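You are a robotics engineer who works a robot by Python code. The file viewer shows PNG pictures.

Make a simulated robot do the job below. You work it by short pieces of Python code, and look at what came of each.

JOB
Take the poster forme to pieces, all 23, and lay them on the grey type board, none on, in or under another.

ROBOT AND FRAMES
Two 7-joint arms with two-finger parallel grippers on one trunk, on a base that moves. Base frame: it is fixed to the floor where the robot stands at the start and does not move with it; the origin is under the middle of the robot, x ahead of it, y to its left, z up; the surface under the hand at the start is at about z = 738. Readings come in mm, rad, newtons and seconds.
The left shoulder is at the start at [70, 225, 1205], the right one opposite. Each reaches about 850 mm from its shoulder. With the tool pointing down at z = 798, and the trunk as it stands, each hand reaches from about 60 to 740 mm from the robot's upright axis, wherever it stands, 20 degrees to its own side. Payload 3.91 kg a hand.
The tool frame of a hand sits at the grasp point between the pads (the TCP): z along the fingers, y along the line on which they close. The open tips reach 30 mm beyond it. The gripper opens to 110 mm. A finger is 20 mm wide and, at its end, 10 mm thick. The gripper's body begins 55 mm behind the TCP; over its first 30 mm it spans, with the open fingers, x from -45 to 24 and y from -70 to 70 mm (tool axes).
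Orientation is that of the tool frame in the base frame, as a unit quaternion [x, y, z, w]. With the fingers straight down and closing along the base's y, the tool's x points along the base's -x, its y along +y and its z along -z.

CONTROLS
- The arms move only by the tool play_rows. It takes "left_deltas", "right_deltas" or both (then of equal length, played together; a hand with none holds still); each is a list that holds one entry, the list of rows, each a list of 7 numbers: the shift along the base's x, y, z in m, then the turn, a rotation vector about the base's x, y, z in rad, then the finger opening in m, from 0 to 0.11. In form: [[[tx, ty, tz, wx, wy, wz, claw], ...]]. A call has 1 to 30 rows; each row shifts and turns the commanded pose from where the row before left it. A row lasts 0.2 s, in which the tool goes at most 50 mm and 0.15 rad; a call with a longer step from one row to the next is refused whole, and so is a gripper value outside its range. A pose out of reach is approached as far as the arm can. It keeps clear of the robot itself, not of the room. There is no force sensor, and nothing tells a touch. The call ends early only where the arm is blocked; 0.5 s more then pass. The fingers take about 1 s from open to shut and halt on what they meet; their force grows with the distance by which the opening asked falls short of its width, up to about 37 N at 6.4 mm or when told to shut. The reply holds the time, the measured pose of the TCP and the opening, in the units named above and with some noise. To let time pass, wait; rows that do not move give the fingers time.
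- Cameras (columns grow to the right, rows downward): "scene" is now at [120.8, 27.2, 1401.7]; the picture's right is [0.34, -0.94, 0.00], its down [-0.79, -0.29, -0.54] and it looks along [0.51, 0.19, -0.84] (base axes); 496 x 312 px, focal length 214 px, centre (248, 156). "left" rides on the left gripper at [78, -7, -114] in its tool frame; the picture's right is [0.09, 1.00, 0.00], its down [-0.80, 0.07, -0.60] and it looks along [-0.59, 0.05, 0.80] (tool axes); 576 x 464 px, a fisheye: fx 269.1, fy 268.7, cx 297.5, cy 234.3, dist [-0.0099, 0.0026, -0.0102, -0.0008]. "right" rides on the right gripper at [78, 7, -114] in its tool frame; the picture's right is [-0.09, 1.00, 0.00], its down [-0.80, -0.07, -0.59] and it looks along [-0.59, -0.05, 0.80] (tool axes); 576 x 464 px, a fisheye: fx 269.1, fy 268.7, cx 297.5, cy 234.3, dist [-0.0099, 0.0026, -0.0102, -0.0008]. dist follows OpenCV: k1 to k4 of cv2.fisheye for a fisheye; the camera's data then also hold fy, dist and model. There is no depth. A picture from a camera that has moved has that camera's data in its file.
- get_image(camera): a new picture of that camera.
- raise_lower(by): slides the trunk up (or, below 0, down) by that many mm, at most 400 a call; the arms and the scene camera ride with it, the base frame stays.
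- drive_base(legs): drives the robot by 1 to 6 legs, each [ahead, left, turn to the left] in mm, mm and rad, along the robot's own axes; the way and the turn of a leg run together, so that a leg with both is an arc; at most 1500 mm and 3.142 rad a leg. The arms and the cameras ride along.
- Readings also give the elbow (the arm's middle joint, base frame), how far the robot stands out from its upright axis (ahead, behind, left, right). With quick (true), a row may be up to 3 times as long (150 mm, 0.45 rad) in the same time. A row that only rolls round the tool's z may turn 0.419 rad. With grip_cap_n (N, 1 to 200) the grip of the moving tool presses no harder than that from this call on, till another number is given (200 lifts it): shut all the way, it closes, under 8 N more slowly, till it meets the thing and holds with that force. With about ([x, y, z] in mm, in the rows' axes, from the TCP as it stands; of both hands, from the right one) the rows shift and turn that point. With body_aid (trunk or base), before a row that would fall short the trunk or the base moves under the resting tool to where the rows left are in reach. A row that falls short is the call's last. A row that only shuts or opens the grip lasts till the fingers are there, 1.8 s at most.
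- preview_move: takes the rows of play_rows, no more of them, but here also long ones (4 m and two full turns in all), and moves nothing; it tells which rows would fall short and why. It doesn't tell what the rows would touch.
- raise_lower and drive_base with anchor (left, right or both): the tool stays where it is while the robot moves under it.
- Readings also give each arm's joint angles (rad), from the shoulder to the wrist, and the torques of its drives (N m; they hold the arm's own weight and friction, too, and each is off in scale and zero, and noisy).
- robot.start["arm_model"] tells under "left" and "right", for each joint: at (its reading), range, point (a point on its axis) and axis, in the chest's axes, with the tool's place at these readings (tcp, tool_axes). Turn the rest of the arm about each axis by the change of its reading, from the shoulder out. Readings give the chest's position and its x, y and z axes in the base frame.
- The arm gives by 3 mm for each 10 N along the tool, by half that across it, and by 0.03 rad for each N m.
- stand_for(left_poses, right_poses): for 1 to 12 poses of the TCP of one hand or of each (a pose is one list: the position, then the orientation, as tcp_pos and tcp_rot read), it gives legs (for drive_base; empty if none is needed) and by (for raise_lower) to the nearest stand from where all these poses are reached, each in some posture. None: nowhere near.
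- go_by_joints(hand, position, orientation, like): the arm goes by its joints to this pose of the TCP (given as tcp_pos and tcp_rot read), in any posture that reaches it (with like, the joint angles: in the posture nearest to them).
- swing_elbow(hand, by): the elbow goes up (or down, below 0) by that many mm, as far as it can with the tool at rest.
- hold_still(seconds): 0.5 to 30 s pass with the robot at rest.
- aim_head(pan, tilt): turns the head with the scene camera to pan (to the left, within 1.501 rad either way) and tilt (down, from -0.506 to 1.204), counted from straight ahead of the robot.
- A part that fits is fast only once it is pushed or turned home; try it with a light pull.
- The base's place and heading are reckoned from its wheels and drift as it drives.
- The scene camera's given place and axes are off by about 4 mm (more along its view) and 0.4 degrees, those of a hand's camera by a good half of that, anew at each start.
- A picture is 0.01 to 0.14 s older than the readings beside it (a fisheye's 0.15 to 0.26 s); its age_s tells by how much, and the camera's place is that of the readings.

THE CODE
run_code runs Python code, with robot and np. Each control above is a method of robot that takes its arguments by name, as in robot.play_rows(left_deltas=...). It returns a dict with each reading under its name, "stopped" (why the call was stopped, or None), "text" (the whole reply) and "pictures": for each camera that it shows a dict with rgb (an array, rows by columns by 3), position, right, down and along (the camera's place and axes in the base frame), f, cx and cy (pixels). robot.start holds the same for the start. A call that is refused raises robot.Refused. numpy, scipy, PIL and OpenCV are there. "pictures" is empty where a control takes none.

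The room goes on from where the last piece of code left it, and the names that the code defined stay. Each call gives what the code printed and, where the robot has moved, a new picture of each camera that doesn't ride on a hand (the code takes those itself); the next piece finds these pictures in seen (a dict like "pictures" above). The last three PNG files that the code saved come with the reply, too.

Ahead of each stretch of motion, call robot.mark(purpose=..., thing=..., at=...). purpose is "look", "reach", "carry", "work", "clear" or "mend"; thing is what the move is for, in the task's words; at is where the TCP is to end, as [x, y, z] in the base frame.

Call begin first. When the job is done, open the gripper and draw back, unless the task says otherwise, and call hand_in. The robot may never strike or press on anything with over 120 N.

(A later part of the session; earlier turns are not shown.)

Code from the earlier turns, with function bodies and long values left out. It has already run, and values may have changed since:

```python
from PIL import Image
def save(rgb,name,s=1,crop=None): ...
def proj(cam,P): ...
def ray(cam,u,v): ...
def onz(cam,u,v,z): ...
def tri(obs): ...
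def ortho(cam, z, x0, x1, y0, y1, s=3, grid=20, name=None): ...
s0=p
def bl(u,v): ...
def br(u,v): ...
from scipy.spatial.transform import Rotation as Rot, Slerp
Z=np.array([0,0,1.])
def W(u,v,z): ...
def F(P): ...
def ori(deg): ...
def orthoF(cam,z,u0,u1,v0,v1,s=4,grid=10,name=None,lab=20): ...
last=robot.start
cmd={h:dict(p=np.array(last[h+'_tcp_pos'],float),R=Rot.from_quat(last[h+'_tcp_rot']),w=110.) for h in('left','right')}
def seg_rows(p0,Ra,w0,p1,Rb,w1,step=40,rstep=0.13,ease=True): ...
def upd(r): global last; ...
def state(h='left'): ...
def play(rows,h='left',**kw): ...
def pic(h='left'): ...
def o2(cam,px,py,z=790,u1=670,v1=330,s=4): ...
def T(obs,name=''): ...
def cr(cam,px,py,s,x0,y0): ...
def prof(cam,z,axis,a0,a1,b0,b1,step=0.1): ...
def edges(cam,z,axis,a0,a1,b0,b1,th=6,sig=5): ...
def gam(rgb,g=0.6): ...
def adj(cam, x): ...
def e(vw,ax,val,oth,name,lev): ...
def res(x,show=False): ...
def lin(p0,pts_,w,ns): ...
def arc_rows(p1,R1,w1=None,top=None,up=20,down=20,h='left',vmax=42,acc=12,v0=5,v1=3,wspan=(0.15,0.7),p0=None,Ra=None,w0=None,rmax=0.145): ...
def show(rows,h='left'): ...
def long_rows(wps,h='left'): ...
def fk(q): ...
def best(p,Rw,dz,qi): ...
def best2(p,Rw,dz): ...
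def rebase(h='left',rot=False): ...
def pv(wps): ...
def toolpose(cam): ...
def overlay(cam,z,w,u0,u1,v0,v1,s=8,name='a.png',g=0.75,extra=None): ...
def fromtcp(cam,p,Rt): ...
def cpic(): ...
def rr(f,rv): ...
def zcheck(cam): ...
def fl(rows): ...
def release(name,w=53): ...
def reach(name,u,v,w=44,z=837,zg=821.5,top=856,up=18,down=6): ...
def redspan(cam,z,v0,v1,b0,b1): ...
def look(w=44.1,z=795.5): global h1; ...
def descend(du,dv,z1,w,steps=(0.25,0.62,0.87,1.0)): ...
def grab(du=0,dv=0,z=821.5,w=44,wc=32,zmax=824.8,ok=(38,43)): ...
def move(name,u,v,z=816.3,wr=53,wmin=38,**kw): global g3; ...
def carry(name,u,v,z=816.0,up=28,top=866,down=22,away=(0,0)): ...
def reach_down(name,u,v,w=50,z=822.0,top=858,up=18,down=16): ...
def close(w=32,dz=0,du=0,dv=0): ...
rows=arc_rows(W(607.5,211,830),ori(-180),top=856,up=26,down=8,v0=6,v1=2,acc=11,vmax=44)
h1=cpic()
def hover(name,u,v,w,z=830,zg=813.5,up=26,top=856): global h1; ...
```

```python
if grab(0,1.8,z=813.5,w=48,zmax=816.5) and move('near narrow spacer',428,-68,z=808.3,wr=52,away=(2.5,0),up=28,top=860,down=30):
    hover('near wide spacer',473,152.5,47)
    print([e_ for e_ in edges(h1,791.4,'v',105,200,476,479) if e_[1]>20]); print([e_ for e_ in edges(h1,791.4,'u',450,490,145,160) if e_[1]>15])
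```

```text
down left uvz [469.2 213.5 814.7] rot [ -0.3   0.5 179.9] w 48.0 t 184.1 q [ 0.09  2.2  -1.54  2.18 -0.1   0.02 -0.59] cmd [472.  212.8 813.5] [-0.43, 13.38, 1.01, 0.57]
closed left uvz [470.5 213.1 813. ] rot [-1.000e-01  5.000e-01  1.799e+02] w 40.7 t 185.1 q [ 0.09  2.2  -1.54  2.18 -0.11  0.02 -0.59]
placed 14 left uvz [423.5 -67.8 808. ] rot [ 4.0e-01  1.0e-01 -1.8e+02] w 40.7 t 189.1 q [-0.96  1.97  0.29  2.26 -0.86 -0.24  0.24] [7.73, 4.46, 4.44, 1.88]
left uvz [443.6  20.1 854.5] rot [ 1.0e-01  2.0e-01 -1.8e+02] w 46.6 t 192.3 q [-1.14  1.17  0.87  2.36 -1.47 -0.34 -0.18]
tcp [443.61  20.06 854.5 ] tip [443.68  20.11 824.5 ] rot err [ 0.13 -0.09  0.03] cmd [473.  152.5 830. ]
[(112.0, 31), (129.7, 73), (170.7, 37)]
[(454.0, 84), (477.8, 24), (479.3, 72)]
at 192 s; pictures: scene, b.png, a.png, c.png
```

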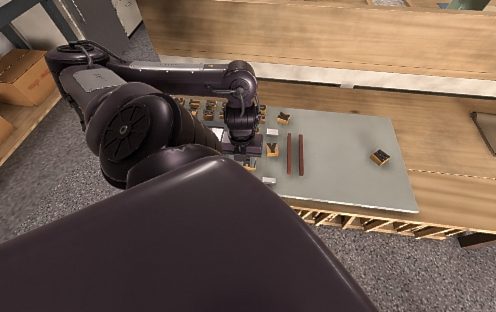

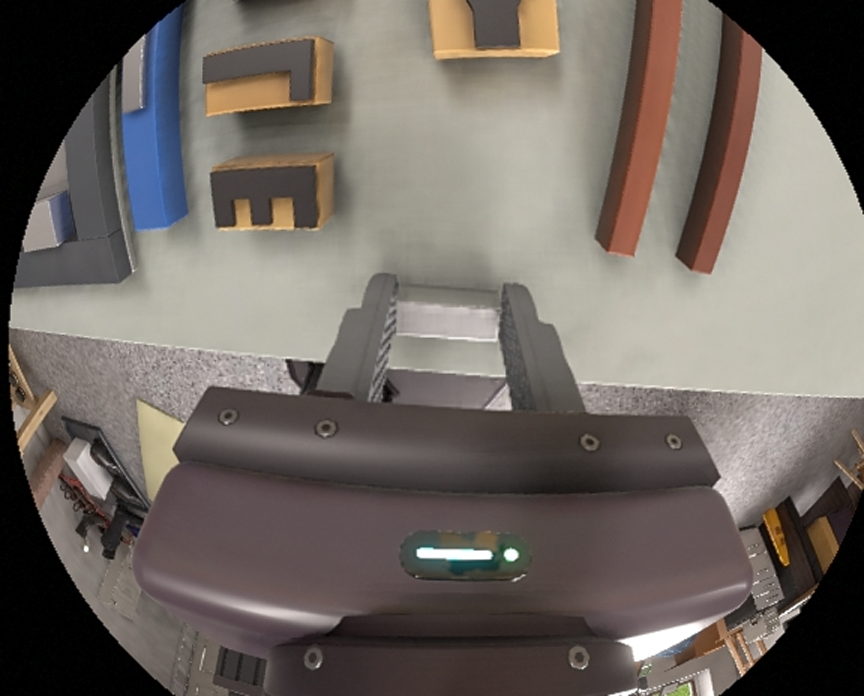

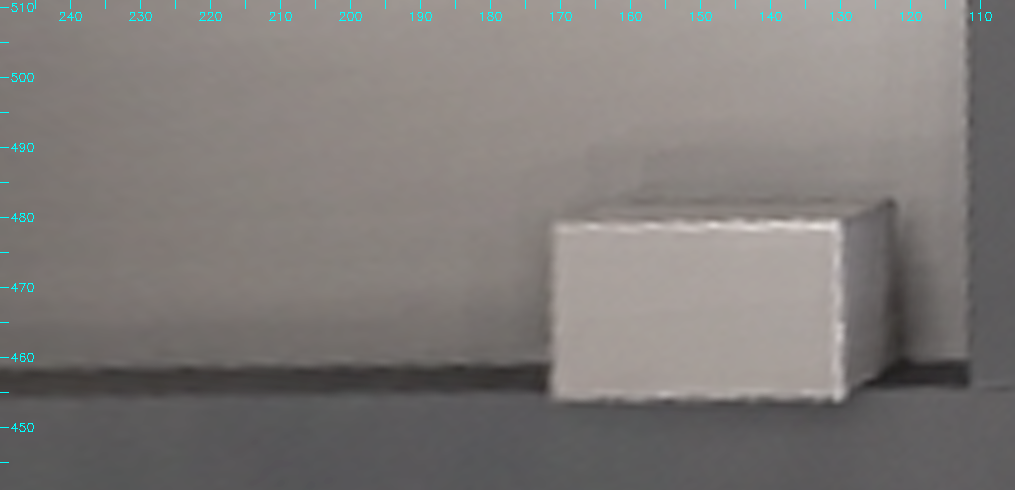

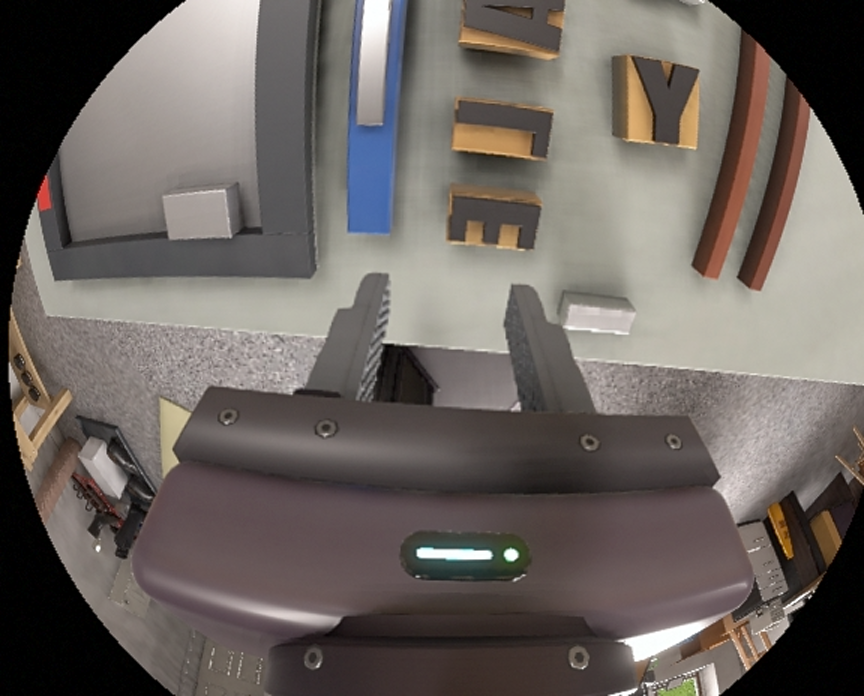

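```python
print(last['text'])
rebase(rot=True)
for wp in ([(473,152.5,850,-180),(473,152.5,813,-180)],[(500,20,855,-180),(500,152,855,-180),(473,152.5,830,-180),(473,152.5,813,-180)],[(480,-20,855,-180),(500,152,855,-180),(473,152.5,830,-180),(473,152.5,813,-180)]):
    print(robot.preview_move(left_deltas=[long_rows(wp)])['text'])
```

```text
time: 192.3
left_tcp_pos: [401.5, 189.7, 854.5]
left_tcp_rot: [0.98, 0.197, 0.001, -0.001]
left_gripper_width: 46.6
left_joint angles: [-1.143, 1.173, 0.866, 2.36, -1.466, -0.337, -0.176]
left_joint torques: [2.22, 5.01, 5.8, 2.93, -0.02, -0.06, 0.13]
left_elbow: [260.7, 439.2, 1148.9]
left hand out of reach, approached as far as the arm can: row 5 (row 5: joint 1, 5 at its end (1 is at the shoulder); short by 27.0 mm and 0.0 rad)
right_tcp_pos: [207.9, -424.1, 1104.9]
right_tcp_rot: [0.593, 0.805, -0.001, -0.002]
right_gripper_width: 110.2
right_joint angles: [2.721, 0.799, -2.405, 2.089, -1.323, 0.67, -2.967]
right_joint torques: [10.55, -4.44, 6.31, -4.11, 0.16, 0.38, -0.02]
right_elbow: [-85.4, -453.2, 1397.7]
left joints allow a turn about the tool's z of: [2.793, -3.142]
trunk travel left (down, up): [-698.0, 242.0]
robot x, y, heading: [4.2, 2.4, -0.571]
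stands out: [459.0, 265.0, 582.0, 508.0]
chest position: [1.6, -1.3, 1205.6]
chest axes: [[0.8419, -0.5396, -0.0021], [0.5396, 0.8419, -0.0007], [0.0021, -0.0005, 1.0]]
head pan, tilt: [1.079, 0.991]
left hand would fall short: row 1, 2 (row 1: joint 1, 5 at its end (1 is at the shoulder); short by 136.0 mm and 0.0 rad; another posture of the arm reaches the last pose; with body_aid the robot looks for a place from which the rows are in reach)
left hand would fall short: row 2, 3, 4 (row 2: joint 1, 5 at its end (1 is at the shoulder); short by 111.0 mm and 0.0 rad; another posture of the arm reaches the last pose; with body_aid the robot looks for a place from which the rows are in reach)
left hand would fall short: row 2, 3, 4 (row 2: joint 1, 5 at its end (1 is at the shoulder); short by 118.0 mm and 0.0 rad; another posture of the arm reaches the last pose; with body_aid the robot looks for a place from which the rows are in reach)
at 192 s; pictures: scene
```

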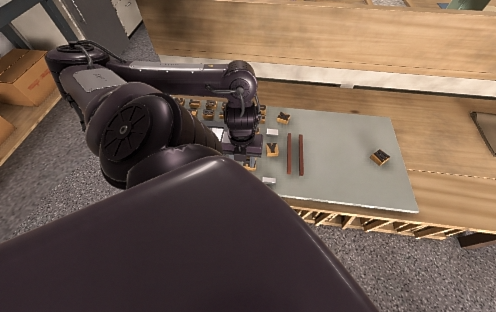

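```python
q0=np.array(last['left_joint angles']); chest=np.array(last['chest position']); CA=np.array(last['chest axes']).T
def fkw(q):
    a,B,org,axs=fk(q); return CA@a+chest,CA@B,org@CA.T+chest,axs@CA.T
print(F(fkw(q0)[0]).round(1))
def jac(q):
    a,B,org,axs=fkw(q); return np.vstack([np.cross(axs,a-org).T/300,axs.T])
for sg in (1,-1):
    q=q0.copy(); prev=None; print('dir',sg)
    for i in range(241):
        nvec=np.linalg.svd(jac(q))[2][-1]
        if prev is None:
            dzz=fkw(q+1e-3*nvec)[2][3][2]-fkw(q)[2][3][2]; nvec*=np.sign(dzz)*sg
        elif nvec@prev<0: nvec=-nvec
        prev=nvec
        if i%30==0: print('  ',q.round(2),fkw(q)[2][3].round())
        q=q+0.015*nvec
        if sg<0 and i>60: break
def ik(p,Rw,qi):
    q=np.array(qi,float)
    for _ in range(50):
        a,B,_,_=fkw(q); e_=np.r_[(p-a)/300,Rot.from_matrix(Rw.as_matrix()@B.T).as_rotvec()]; q=q+np.linalg.pinv(jac(q))@e_*0.7
    return q
for like in ([0.09,2.26,-1.3,2.25,-0.25,0.05,-0.45],[-0.3,2.0,-0.6,2.25,-0.7,-0.1,-0.3]):
    qb=ik(W(473,152.5,870),ori(-180),like); print(qb.round(2))
    for t_ in np.linspace(0,1,9):
        a,B,org,_=fkw(q0+(qb-q0)*t_); print('  ',round(t_,2),F(a).round(),B[:,2].round(2),org[3].round())
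```

```text
[440.2  20.2 857.6]
dir 1
   [-1.14  1.17  0.87  2.36 -1.47 -0.34 -0.18] [ 256.  435. 1152.]
   [-1.48  1.25  1.11  2.37 -1.33 -0.29 -0.15] [ 271.  435. 1191.]
   [-1.81  1.29  1.39  2.38 -1.22 -0.26 -0.13] [ 282.  432. 1219.]
   [-2.15  1.29  1.67  2.39 -1.13 -0.23 -0.11] [ 293.  425. 1243.]
   [-2.49  1.27  1.95  2.39 -1.03 -0.2  -0.09] [ 304.  416. 1267.]
   [-2.82  1.21  2.21  2.4  -0.91 -0.17 -0.06] [ 318.  400. 1296.]
   [-3.15  1.09  2.43  2.41 -0.74 -0.13 -0.01] [ 337.  371. 1333.]
   [-3.42  0.89  2.55  2.42 -0.49 -0.09  0.07] [ 362.  317. 1374.]
   [-3.64  0.65  2.58  2.43 -0.2  -0.07  0.16] [ 386.  242. 1402.]
dir -1
   [-1.14  1.17  0.87  2.36 -1.47 -0.34 -0.18] [ 256.  435. 1152.]
   [-0.83  1.03  0.68  2.34 -1.67 -0.41 -0.2 ] [ 239.  424. 1098.]
   [-0.57  0.82  0.6   2.31 -1.94 -0.52 -0.2 ] [ 223.  391. 1032.]
[ 0.09  2.36 -1.29  2.33 -0.29  0.07 -0.42]
   0.0 [440.  20. 858.] [ 0.01  0.   -1.  ] [ 256.  435. 1152.]
   0.12 [402. -23. 841.] [-0.06 -0.09 -0.99] [ 299.  421. 1158.]
   0.25 [373. -39. 828.] [-0.13 -0.12 -0.98] [ 335.  405. 1177.]
   0.38 [359. -33. 818.] [-0.18 -0.11 -0.98] [ 360.  389. 1206.]
   0.5 [363. -11. 811.] [-0.2  -0.07 -0.98] [ 374.  375. 1244.]
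   0.62 [383.  22. 812.] [-0.2  -0.04 -0.98] [ 373.  363. 1287.]
   0.75 [414.  62. 822.] [-0.16 -0.01 -0.99] [ 359.  355. 1331.]
   0.88 [446. 106. 842.] [-0.1  0.  -1. ] [ 330.  350. 1372.]
   1.0 [473. 152. 870.] [ 0. -0. -1.] [ 287.  346. 1406.]
[-0.02  2.39 -1.25  2.33 -0.2   0.08 -0.39]
   0.0 [440.  20. 858.] [ 0.01  0.   -1.  ] [ 256.  435. 1152.]
   0.12 [401. -23. 839.] [-0.07 -0.09 -0.99] [ 299.  421. 1159.]
   0.25 [369. -39. 825.] [-0.14 -0.13 -0.98] [ 335.  404. 1178.]
   0.38 [352. -32. 814.] [-0.19 -0.12 -0.97] [ 362.  387. 1208.]
   0.5 [354. -10. 806.] [-0.22 -0.09 -0.97] [ 377.  372. 1245.]
   0.62 [374.  24. 806.] [-0.22 -0.05 -0.97] [ 379.  358. 1287.]
   0.75 [405.  63. 816.] [-0.18 -0.02 -0.98] [ 368.  346. 1332.]
   0.88 [441. 107. 838.] [-0.11 -0.01 -0.99] [ 342.  337. 1374.]
   1.0 [473. 153. 870.] [ 0. -0. -1.] [ 304.  329. 1412.]
at 192 s; pictures: none, as the robot has not moved
```

```python
def fine(wps,step=45):
    p=cmd['left']['p'].copy(); rows=[]
    for w_ in wps:
        q=W(*w_); n=int(np.ceil(np.linalg.norm(q-p)/step))
        rows+=[[float(a) for a in (q-p)/n/1000]+[0,0,0,0.047]]*n; p=q
    return rows
for wp in ([(500,-70,855),(560,-70,855),(540,150,855),(473,152.5,830)],
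           [(470,-110,855),(540,-110,855),(540,150,855),(473,152.5,830)],
           [(560,0,855),(600,20,855),(580,150,855),(473,152.5,830)],
           [(560,-20,855),(560,150,855),(473,152.5,830)],
           [(620,-20,855),(620,150,855),(473,152.5,830)],
           [(444,20,930)],[(480,0,930)],[(500,0,930)]):
    rows=fine(wp); print(wp,len(rows),robot.preview_move(left_deltas=[rows])['text'][:170])
```

```text
[(500, -70, 855), (560, -70, 855), (540, 150, 855), (473, 152.5, 830)] 12 left hand would fall short: row 9, 10 (row 9: joint 1, 5 at its end (1 is at the shoulder); short by 41.0 mm and 0.0 rad; another posture of the arm reaches the last pose
[(470, -110, 855), (540, -110, 855), (540, 150, 855), (473, 152.5, 830)] 13 left hand would fall short: row 10, 11 (row 10: joint 1, 5 at its end (1 is at the shoulder); short by 43.0 mm and 0.0 rad; another posture of the arm reaches the last po
[(560, 0, 855), (600, 20, 855), (580, 150, 855), (473, 152.5, 830)] 10 left hand would fall short: row 7, 10 (row 7: joint 1, 5 at its end (1 is at the shoulder); short by 46.0 mm and 0.0 rad; another posture of the arm reaches the last pose
[(560, -20, 855), (560, 150, 855), (473, 152.5, 830)] 10 left hand would fall short: row 6, 7 (row 6: joint 1, 5 at its end (1 is at the shoulder); short by 30.0 mm and 0.0 rad; another posture of the arm reaches the last pose;
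[(620, -20, 855), (620, 150, 855), (473, 152.5, 830)] 13 left hand would fall short: row 9, 10, 11, 12, 13 (row 9: joint 1, 5 at its end (1 is at the shoulder); short by 11.0 mm and 0.0 rad; another posture of the arm reaches t
[(444, 20, 930)] 2 left hand would fall short: row 1, 2 (row 1: joint 1, 5 at its end (1 is at the shoulder); short by 37.0 mm and 0.0 rad; another posture of the arm reaches the last pose;
[(480, 0, 930)] 2 left hand would fall short: row 1, 2 (row 1: joint 1, 5 at its end (1 is at the shoulder); short by 42.0 mm and 0.0 rad; another posture of the arm reaches the last pose;
[(500, 0, 930)] 3 left hand would fall short: row 1, 2, 3 (row 1: joint 1, 5 at its end (1 is at the shoulder); short by 30.0 mm and 0.0 rad; another posture of the arm reaches the last po
at 192 s; pictures: scene
```

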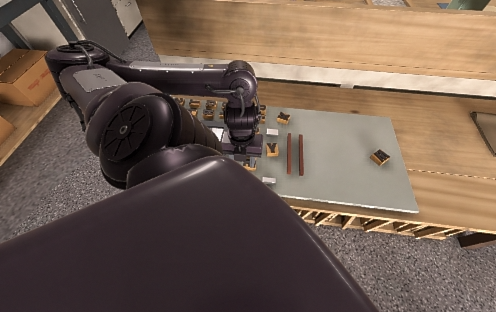

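```python
def manifold(p,qs,zmax=1390):
    q=ik(p,ori(-180),qs); prev=None; out=[]
    for i in range(400):
        nvec=np.linalg.svd(jac(q))[2][-1]
        if prev is None: nvec*=np.sign(fkw(q+1e-3*nvec)[2][3][2]-fkw(q)[2][3][2])
        elif nvec@prev<0: nvec=-nvec
        prev=nvec; ez=fkw(q)[2][3][2]; out.append(np.r_[q,ez])
        if ez>zmax: break
        q=q+0.015*nvec
    return np.array(out)
for pos in [(470,-20),(470,-68),(500,0),(520,0),(560,0),(560,40),(600,40),(600,100),(520,-60),(560,-60)]:
    M=manifold(W(*pos,858),q0); 
    print(pos,'start',M[0].round(2),'min j1',M[:,0].min().round(2),'at elbow z',M[M[:,0].argmin(),7].round(),'end',M[-1].round(2))
```

```text
(470, -20) start [-1.08000e+00  1.41000e+00  7.90000e-01  2.23000e+00 -1.38000e+00
 -2.40000e-01 -1.00000e-01  1.17761e+03] min j1 -3.66 at elbow z 1390.0 end [-3.66000e+00  7.10000e-01  2.76000e+00  2.31000e+00 -3.40000e-01
  4.00000e-02  2.20000e-01  1.39008e+03]
(470, -68) start [-1.06000e+00  1.67000e+00  7.00000e-01  2.18000e+00 -1.25000e+00
 -1.60000e-01  6.00000e-02  1.21495e+03] min j1 -1.06 at elbow z 1215.0 end [-6.40000e-01  2.53000e+00 -2.10000e-01  2.25000e+00 -3.30000e-01
  9.00000e-02  3.80000e-01  1.39027e+03]
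(500, 0) start [-1.09000e+00  1.33000e+00  8.50000e-01  2.15000e+00 -1.42000e+00
 -2.30000e-01 -2.50000e-01  1.16777e+03] min j1 -3.62 at elbow z 1390.0 end [-3.62000e+00  7.30000e-01  2.66000e+00  2.24000e+00 -3.10000e-01
  1.00000e-01  1.20000e-01  1.39046e+03]
(520, 0) start [-1.0800e+00  1.3500e+00  8.5000e-01  2.0800e+00 -1.4100e+00 -2.1000e-01
 -3.0000e-01  1.1707e+03] min j1 -3.65 at elbow z 1390.0 end [-3.65000e+00  7.10000e-01  2.65000e+00  2.18000e+00 -2.80000e-01
  1.50000e-01  1.10000e-01  1.39031e+03]
(560, 0) start [-1.07000e+00  1.41000e+00  8.40000e-01  1.94000e+00 -1.38000e+00
 -1.50000e-01 -3.90000e-01  1.17871e+03] min j1 -3.77 at elbow z 1390.0 end [-3.77000e+00  6.10000e-01  2.61000e+00  2.05000e+00 -1.10000e-01
  2.50000e-01  1.50000e-01  1.39027e+03]
(560, 40) start [-1.09000e+00  1.25000e+00  9.30000e-01  1.95000e+00 -1.45000e+00
 -2.00000e-01 -5.10000e-01  1.15986e+03] min j1 -3.66 at elbow z 1390.0 end [-3.66000e+00  7.10000e-01  2.50000e+00  2.07000e+00 -1.50000e-01
  2.40000e-01  2.00000e-02  1.39006e+03]
(600, 40) start [-1.08000e+00  1.34000e+00  9.00000e-01  1.79000e+00 -1.41000e+00
 -1.50000e-01 -5.90000e-01  1.17035e+03] min j1 -4.67 at elbow z 1214.0 end [-4.67000e+00  3.00000e-02  1.89000e+00  1.82000e+00  1.25000e+00
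 -3.00000e-02  6.90000e-01  1.21415e+03]
(600, 100) start [-1.10000e+00  1.15000e+00  1.01000e+00  1.78000e+00 -1.49000e+00
 -2.00000e-01 -7.70000e-01  1.14917e+03] min j1 -4.93 at elbow z 1141.0 end [-4.93000e+00  1.30000e-01  1.70000e+00  1.77000e+00  1.52000e+00
 -2.20000e-01  6.20000e-01  1.14135e+03]
(520, -60) start [-1.05000e+00  1.64000e+00  7.30000e-01  2.03000e+00 -1.26000e+00
 -1.10000e-01 -1.10000e-01  1.21021e+03] min j1 -1.05 at elbow z 1210.0 end [-6.60000e-01  2.56000e+00 -3.10000e-01  2.12000e+00 -2.30000e-01
  2.00000e-01  3.10000e-01  1.39034e+03]
(560, -60) start [-1.06000e+00  1.67000e+00  7.40000e-01  1.89000e+00 -1.24000e+00
 -5.00000e-02 -2.10000e-01  1.21518e+03] min j1 -2.3 at elbow z 1016.0 end [-2.30000e+00  3.35000e+00 -2.11000e+00  1.73000e+00  2.06000e+00
 -6.40000e-01  1.05000e+00  1.01554e+03]
at 192 s; pictures: none, as the robot has not moved
```

```python
robot.mark(purpose='mend',thing='arm posture, to reach the near wide spacer',at=list(W(480,-82,858)))
c=cmd['left']; rows=seg_rows(c['p'],c['R'],47,W(480,-82,858),ori(-180),47,step=40)
t=robot.preview_move(left_deltas=[fl(rows)])['text']; print(t)
if 'every row' in t:
    play(rows); print(state(),last['left_elbow'])
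    r=robot.swing_elbow(hand='left',by=float(np.clip(1345-last['left_elbow'][2],40,200))); upd(r); print(state(),last['left_elbow'])
    rebase(rot=True)
    rows=arc_rows(W(473,152.5,830),ori(-180),top=858,up=0,down=8,v0=6,v1=2,acc=11,vmax=44)
    print(robot.preview_move(left_deltas=[fl(rows)])['text'])
```

```text
every row is in reach
left uvz [482.1 -85.4 856.9] rot [ 1.0e-01  2.0e-01 -1.8e+02] w 46.6 t 193.6 q [-0.84  1.81  0.45  2.16 -1.15 -0.09  0.11] [396.2, 355.6, 1239.1]
left uvz [480.3 -85.9 857.2] rot [ 1.0e-01  2.0e-01 -1.8e+02] w 46.6 t 195.0 q [-0.62  2.25 -0.01  2.2  -0.68  0.06  0.28] [411.5, 284.5, 1344.0]
every row is in reach
at 195 s; pictures: scene
```

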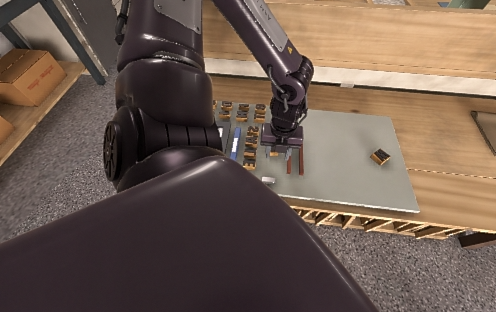

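```python
robot.mark(purpose='reach',thing='near wide spacer',at=list(W(473,152.5,813.5)))
cmd['left']['w']=47
rows=arc_rows(W(473,152.5,831),ori(-180),top=858,up=0,down=8,v0=6,v1=2,acc=11,vmax=44)
play(rows); print(state(),last['left_elbow']); print([l for l in last['text'].split('\n') if 'reach' in l])
h1=cpic(); overlay(h1,791.4,46.6,441,511,105,200,s=8)
print([e_ for e_ in edges(h1,791.4,'v',105,200,476,479) if e_[1]>20]); print([e_ for e_ in edges(h1,791.4,'u',450,490,145,160) if e_[1]>15])
print(pv([(473,152.5,813,-180),(475,152.5,860,-180),(476,-68,860,-180),(476,-68,808,-180),(476,-68,900,-180)]))
```

```text
left uvz [473.9 154.8 831.4] rot [-1.000e-01  7.000e-01  1.798e+02] w 46.6 t 198.0 q [-0.12  2.27 -1.24  2.27 -0.13  0.   -0.39] [338.0, 340.3, 1380.1]
[]
tcp [473.86 154.83 831.4 ] tip [473.81 154.59 801.4 ] rot err [-0.45 -0.09 -0.21] cmd [473.  152.5 831. ]
[(116.3, 43), (118.4, 24), (131.8, 135), (172.7, 74)]
[(456.0, 120), (457.7, 36), (481.5, 76), (485.9, 19), (487.8, 27)]
every row is in reach
at 198 s; pictures: scene, a.png
```

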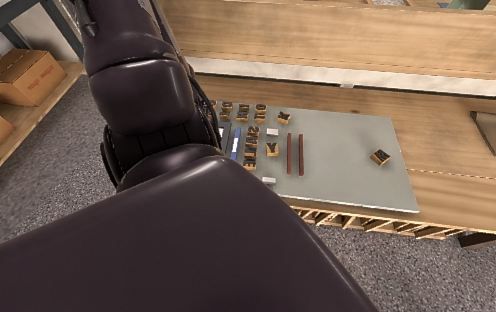

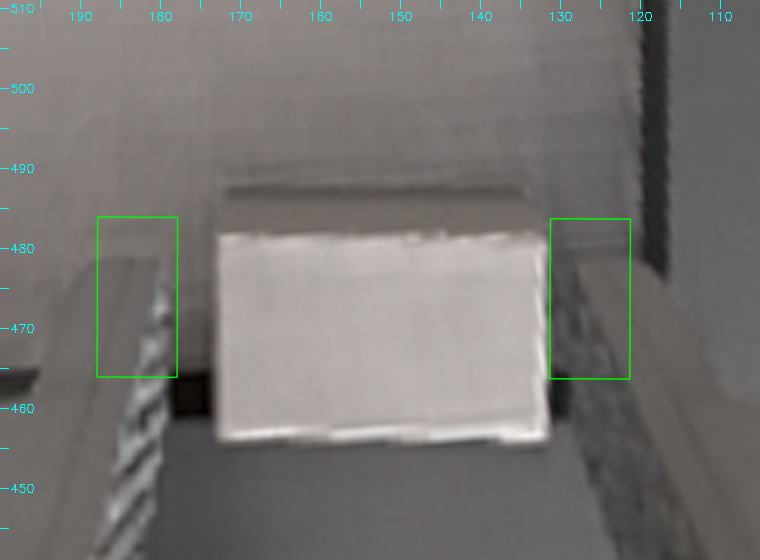

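```python
if grab(-1.5,-1.8,z=813.3,w=47,zmax=816.5):
    rows=arc_rows(W(477,-66,808.3),ori(-180),top=860,up=28,down=30,v0=3,v1=2.5,acc=11,vmax=44)
    t=robot.preview_move(left_deltas=[fl(rows)])['text']; print(t)
    if 'every row' in t:
        carry('near wide spacer',477,-66,z=808.3,away=(2.5,0),up=28,top=860,down=30)
        print([l for l in last['text'].split('\n') if 'reach' in l])
        g3=cpic(); save(gam(g3['rgb'],0.8),'b.png',1.5)
```

```text
down left uvz [471.4 152.1 813.4] rot [-1.000e-01  7.000e-01  1.798e+02] w 46.6 t 199.1 q [-0.14  2.2  -1.22  2.24 -0.14 -0.04 -0.39] cmd [471.5 150.7 813.3] [1.72, 12.68, 1.5, 0.77]
closed left uvz [471.8 152.3 812.6] rot [  0.    0.7 179.8] w 40.9 t 199.9 q [-0.14  2.2  -1.22  2.24 -0.14 -0.04 -0.4 ]
every row is in reach
placed 13 left uvz [477.9 -65.9 809.3] rot [1.000e-01 6.000e-01 1.798e+02] w 40.9 t 202.8 q [-0.8   2.15  0.01  2.14 -0.63 -0.06  0.19] [9.16, 6.05, 4.55, 1.27]
[]
at 203 s; pictures: scene, b.png
```

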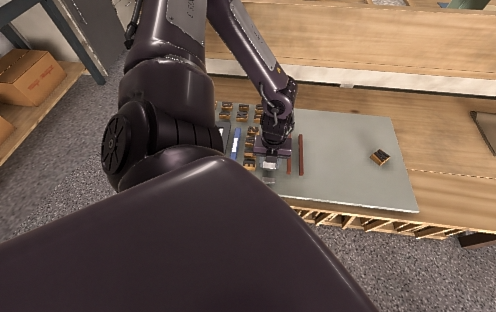

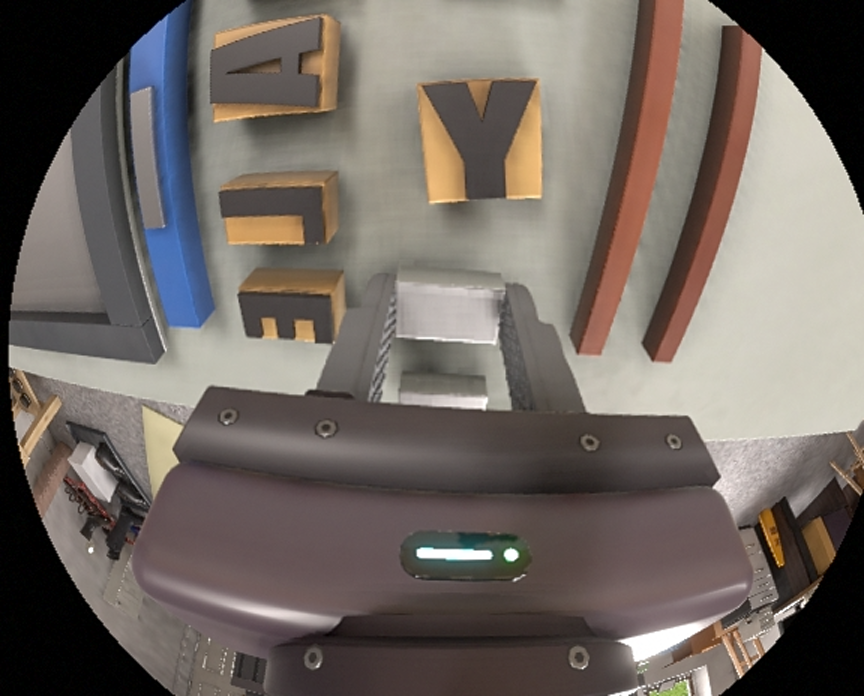

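```python
release('near wide spacer',53)
c=cmd['left']; p0=c['p'].copy(); P1=W(605,45,1050); a=p0+Z*30; ctrl=p0+Z*130
rows=[[0,0,0.008,0,0,0,0.053],[0,0,0.022,0,0,0,0.053]]
tt=np.array([0,0.17,0.34,0.5,0.65,0.79,0.9,0.97,1.0])[:,None]
B=(1-tt)**2*a+2*tt*(1-tt)*ctrl+tt**2*P1
rows+=[list(d/1000)+[0,0,0,0.053 if i<1 else 0.11] for i,d in enumerate(np.diff(B,axis=0))]
print(max(np.linalg.norm(x[:3]) for x in rows))
t=robot.preview_move(left_deltas=[fl(rows)])['text']; print(t)
if 'every row' in t:
    robot.mark(purpose='clear',thing='the laid-out pieces',at=list(P1))
    play(rows); print(state())
    f1=cpic(); save(gam(f1['rgb'],0.85),'a.png',2)
    orthoF(f1,786,360,800,-260,400,s=2.2,grid=0,name='b.png')
```

```text
0.045697883592551634
every row is in reach
left uvz [ 605.6   47.1 1048.8] rot [  0.2   1.  179.9] w 110.4 t 205.9 q [ 0.31  2.33 -0.58  1.98 -1.1   0.59 -0.4 ]
at 206 s; pictures: scene, a.png, b.png
```

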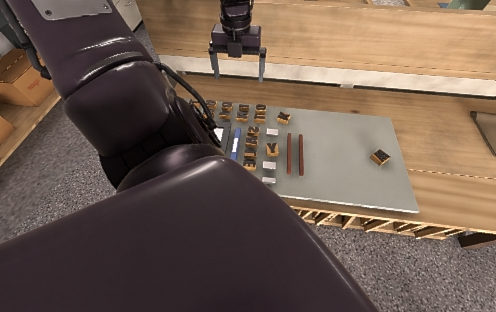

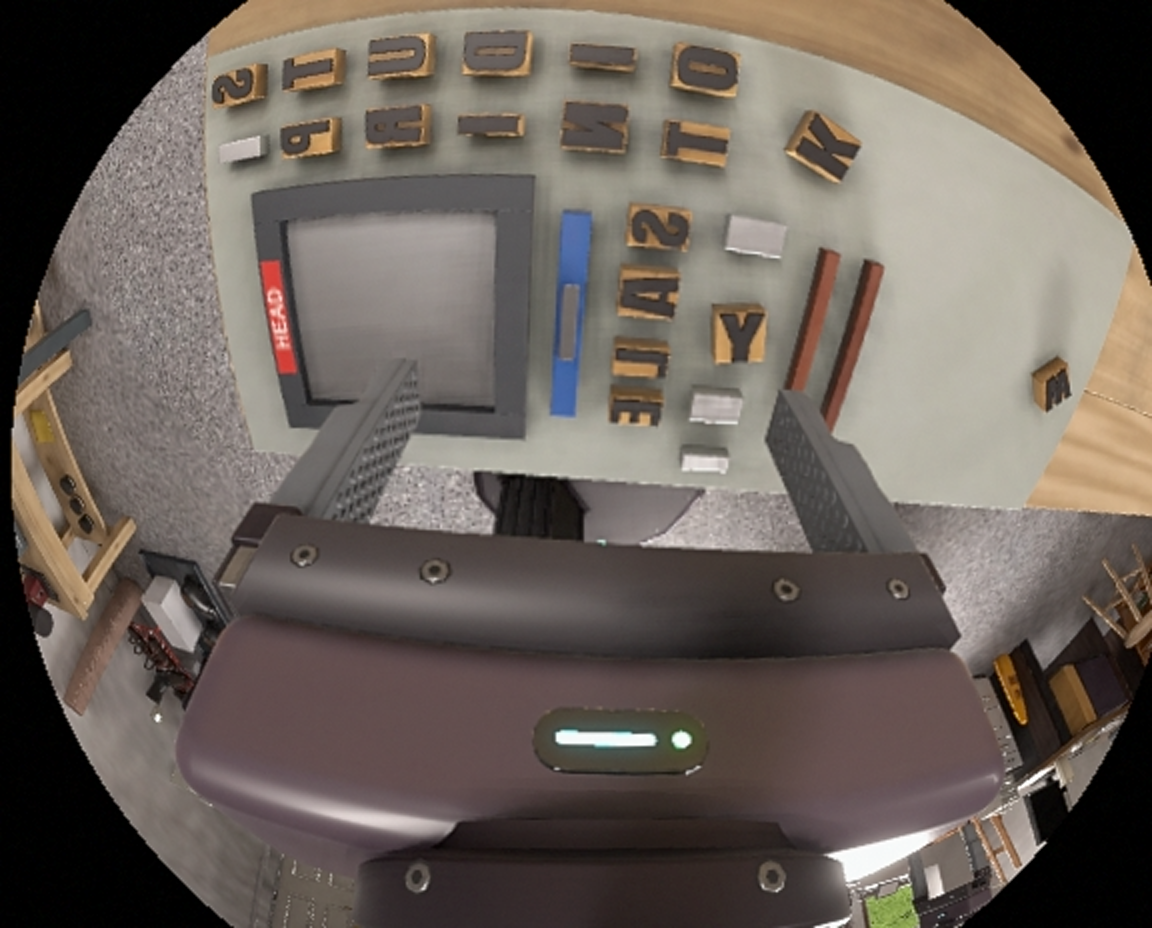

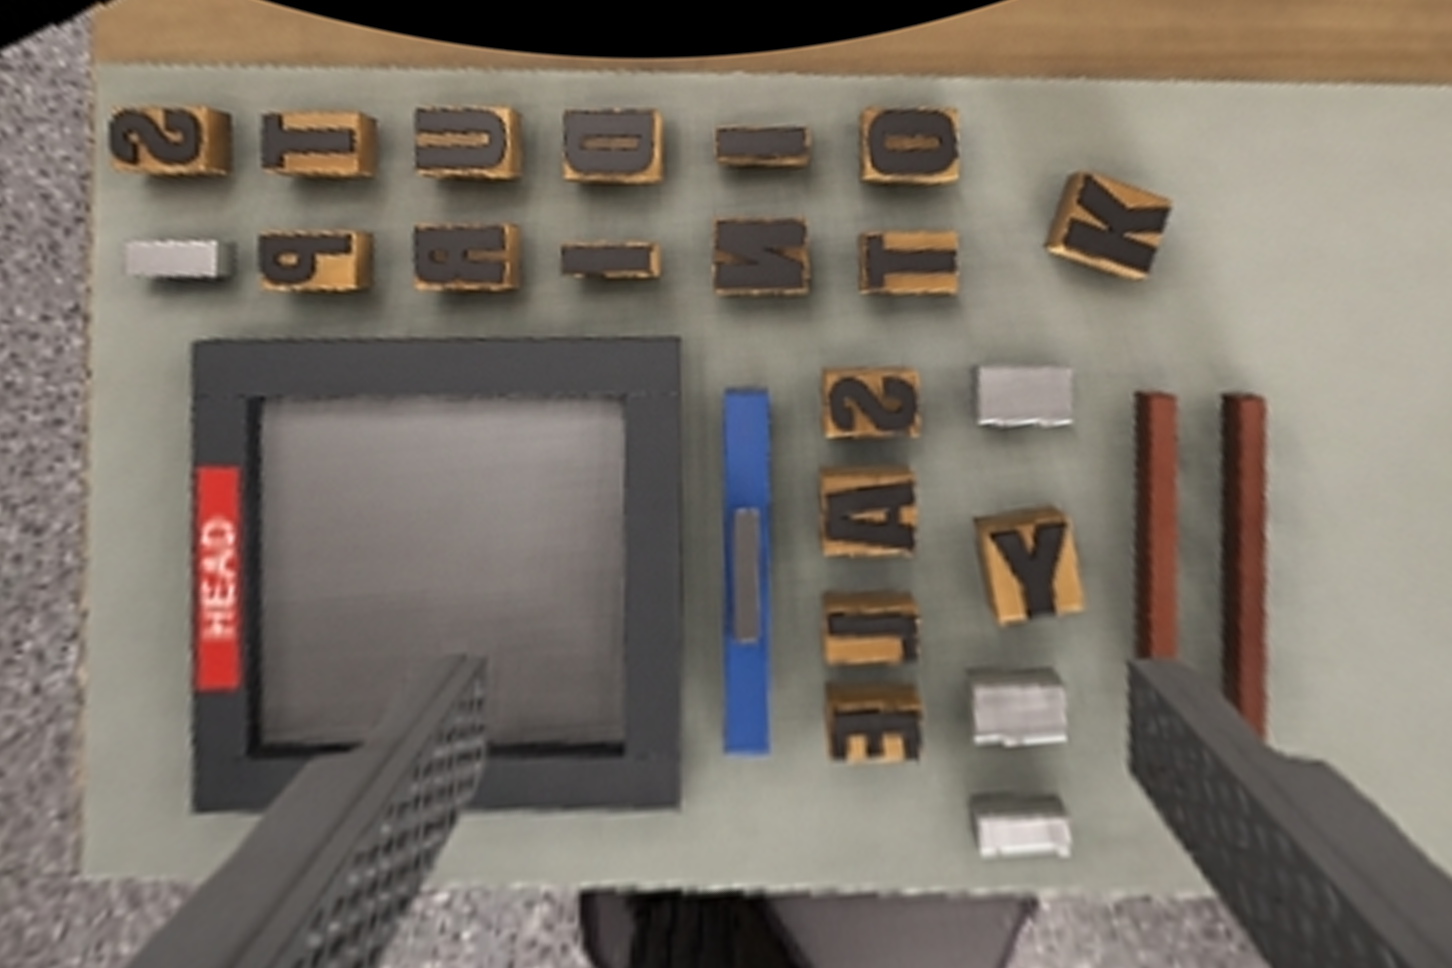

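```python
save(gam(g3['rgb'],0.7),'a.png',7,(0,40,160,260))
sc=seen['scene']
A=orthoF(s0,790,480,780,-520,-20,s=2,grid=0); Bm=orthoF(sc,790,480,780,-520,-20,s=2,grid=0)
Image.fromarray(np.vstack([A,Bm])).save('b.png')
```

```text
at 206 s; pictures: a.png, b.png
```

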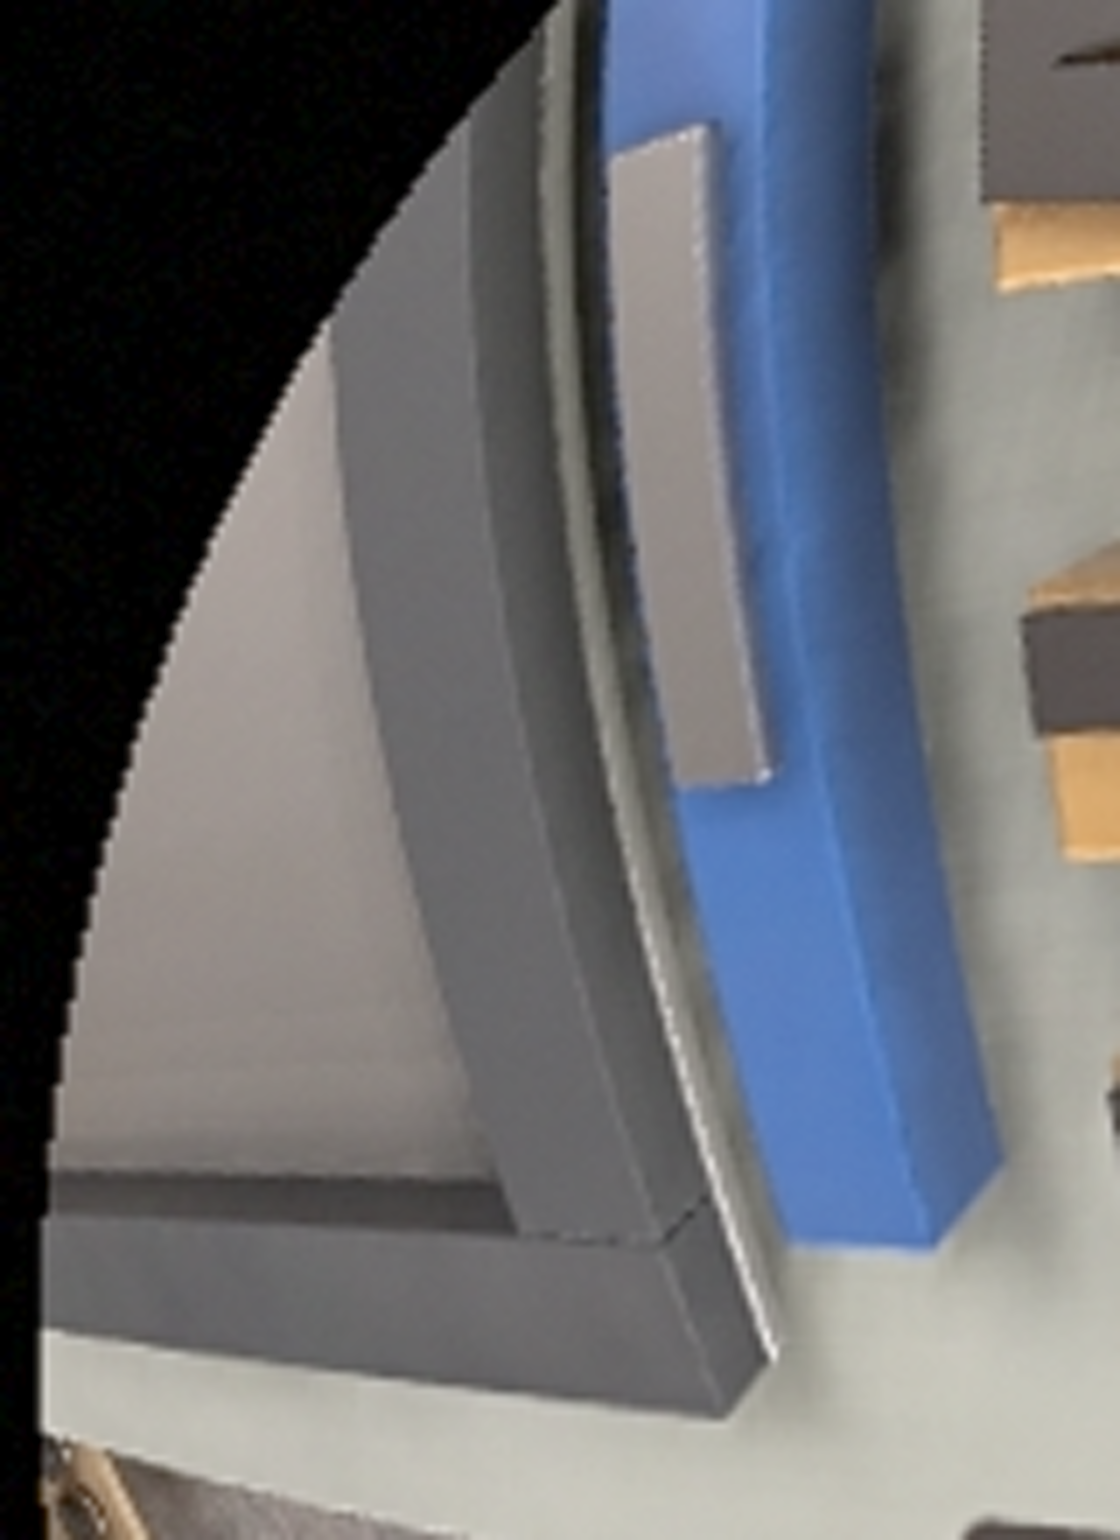

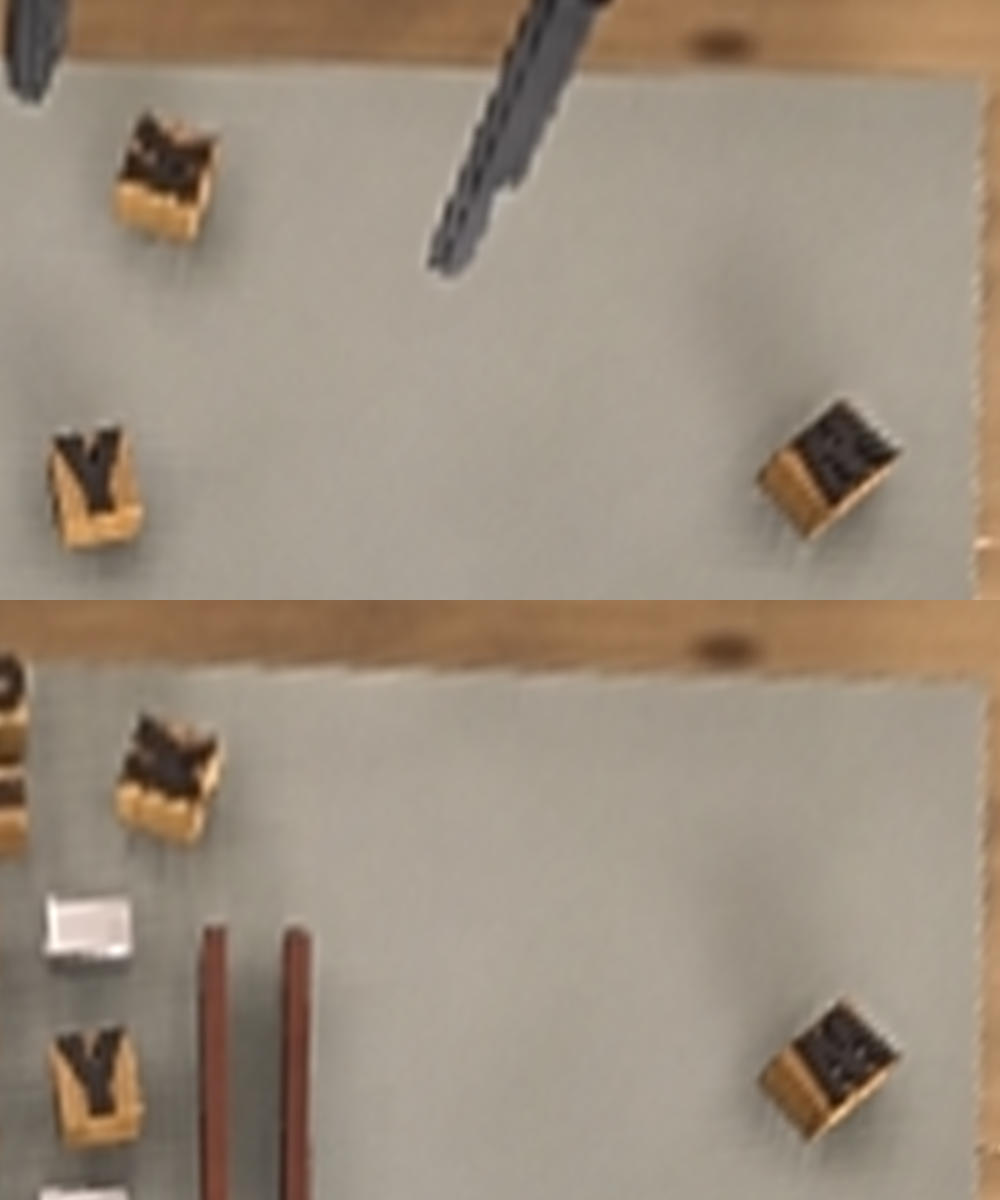

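Request:
hand_in()

```text
Handed in.
```

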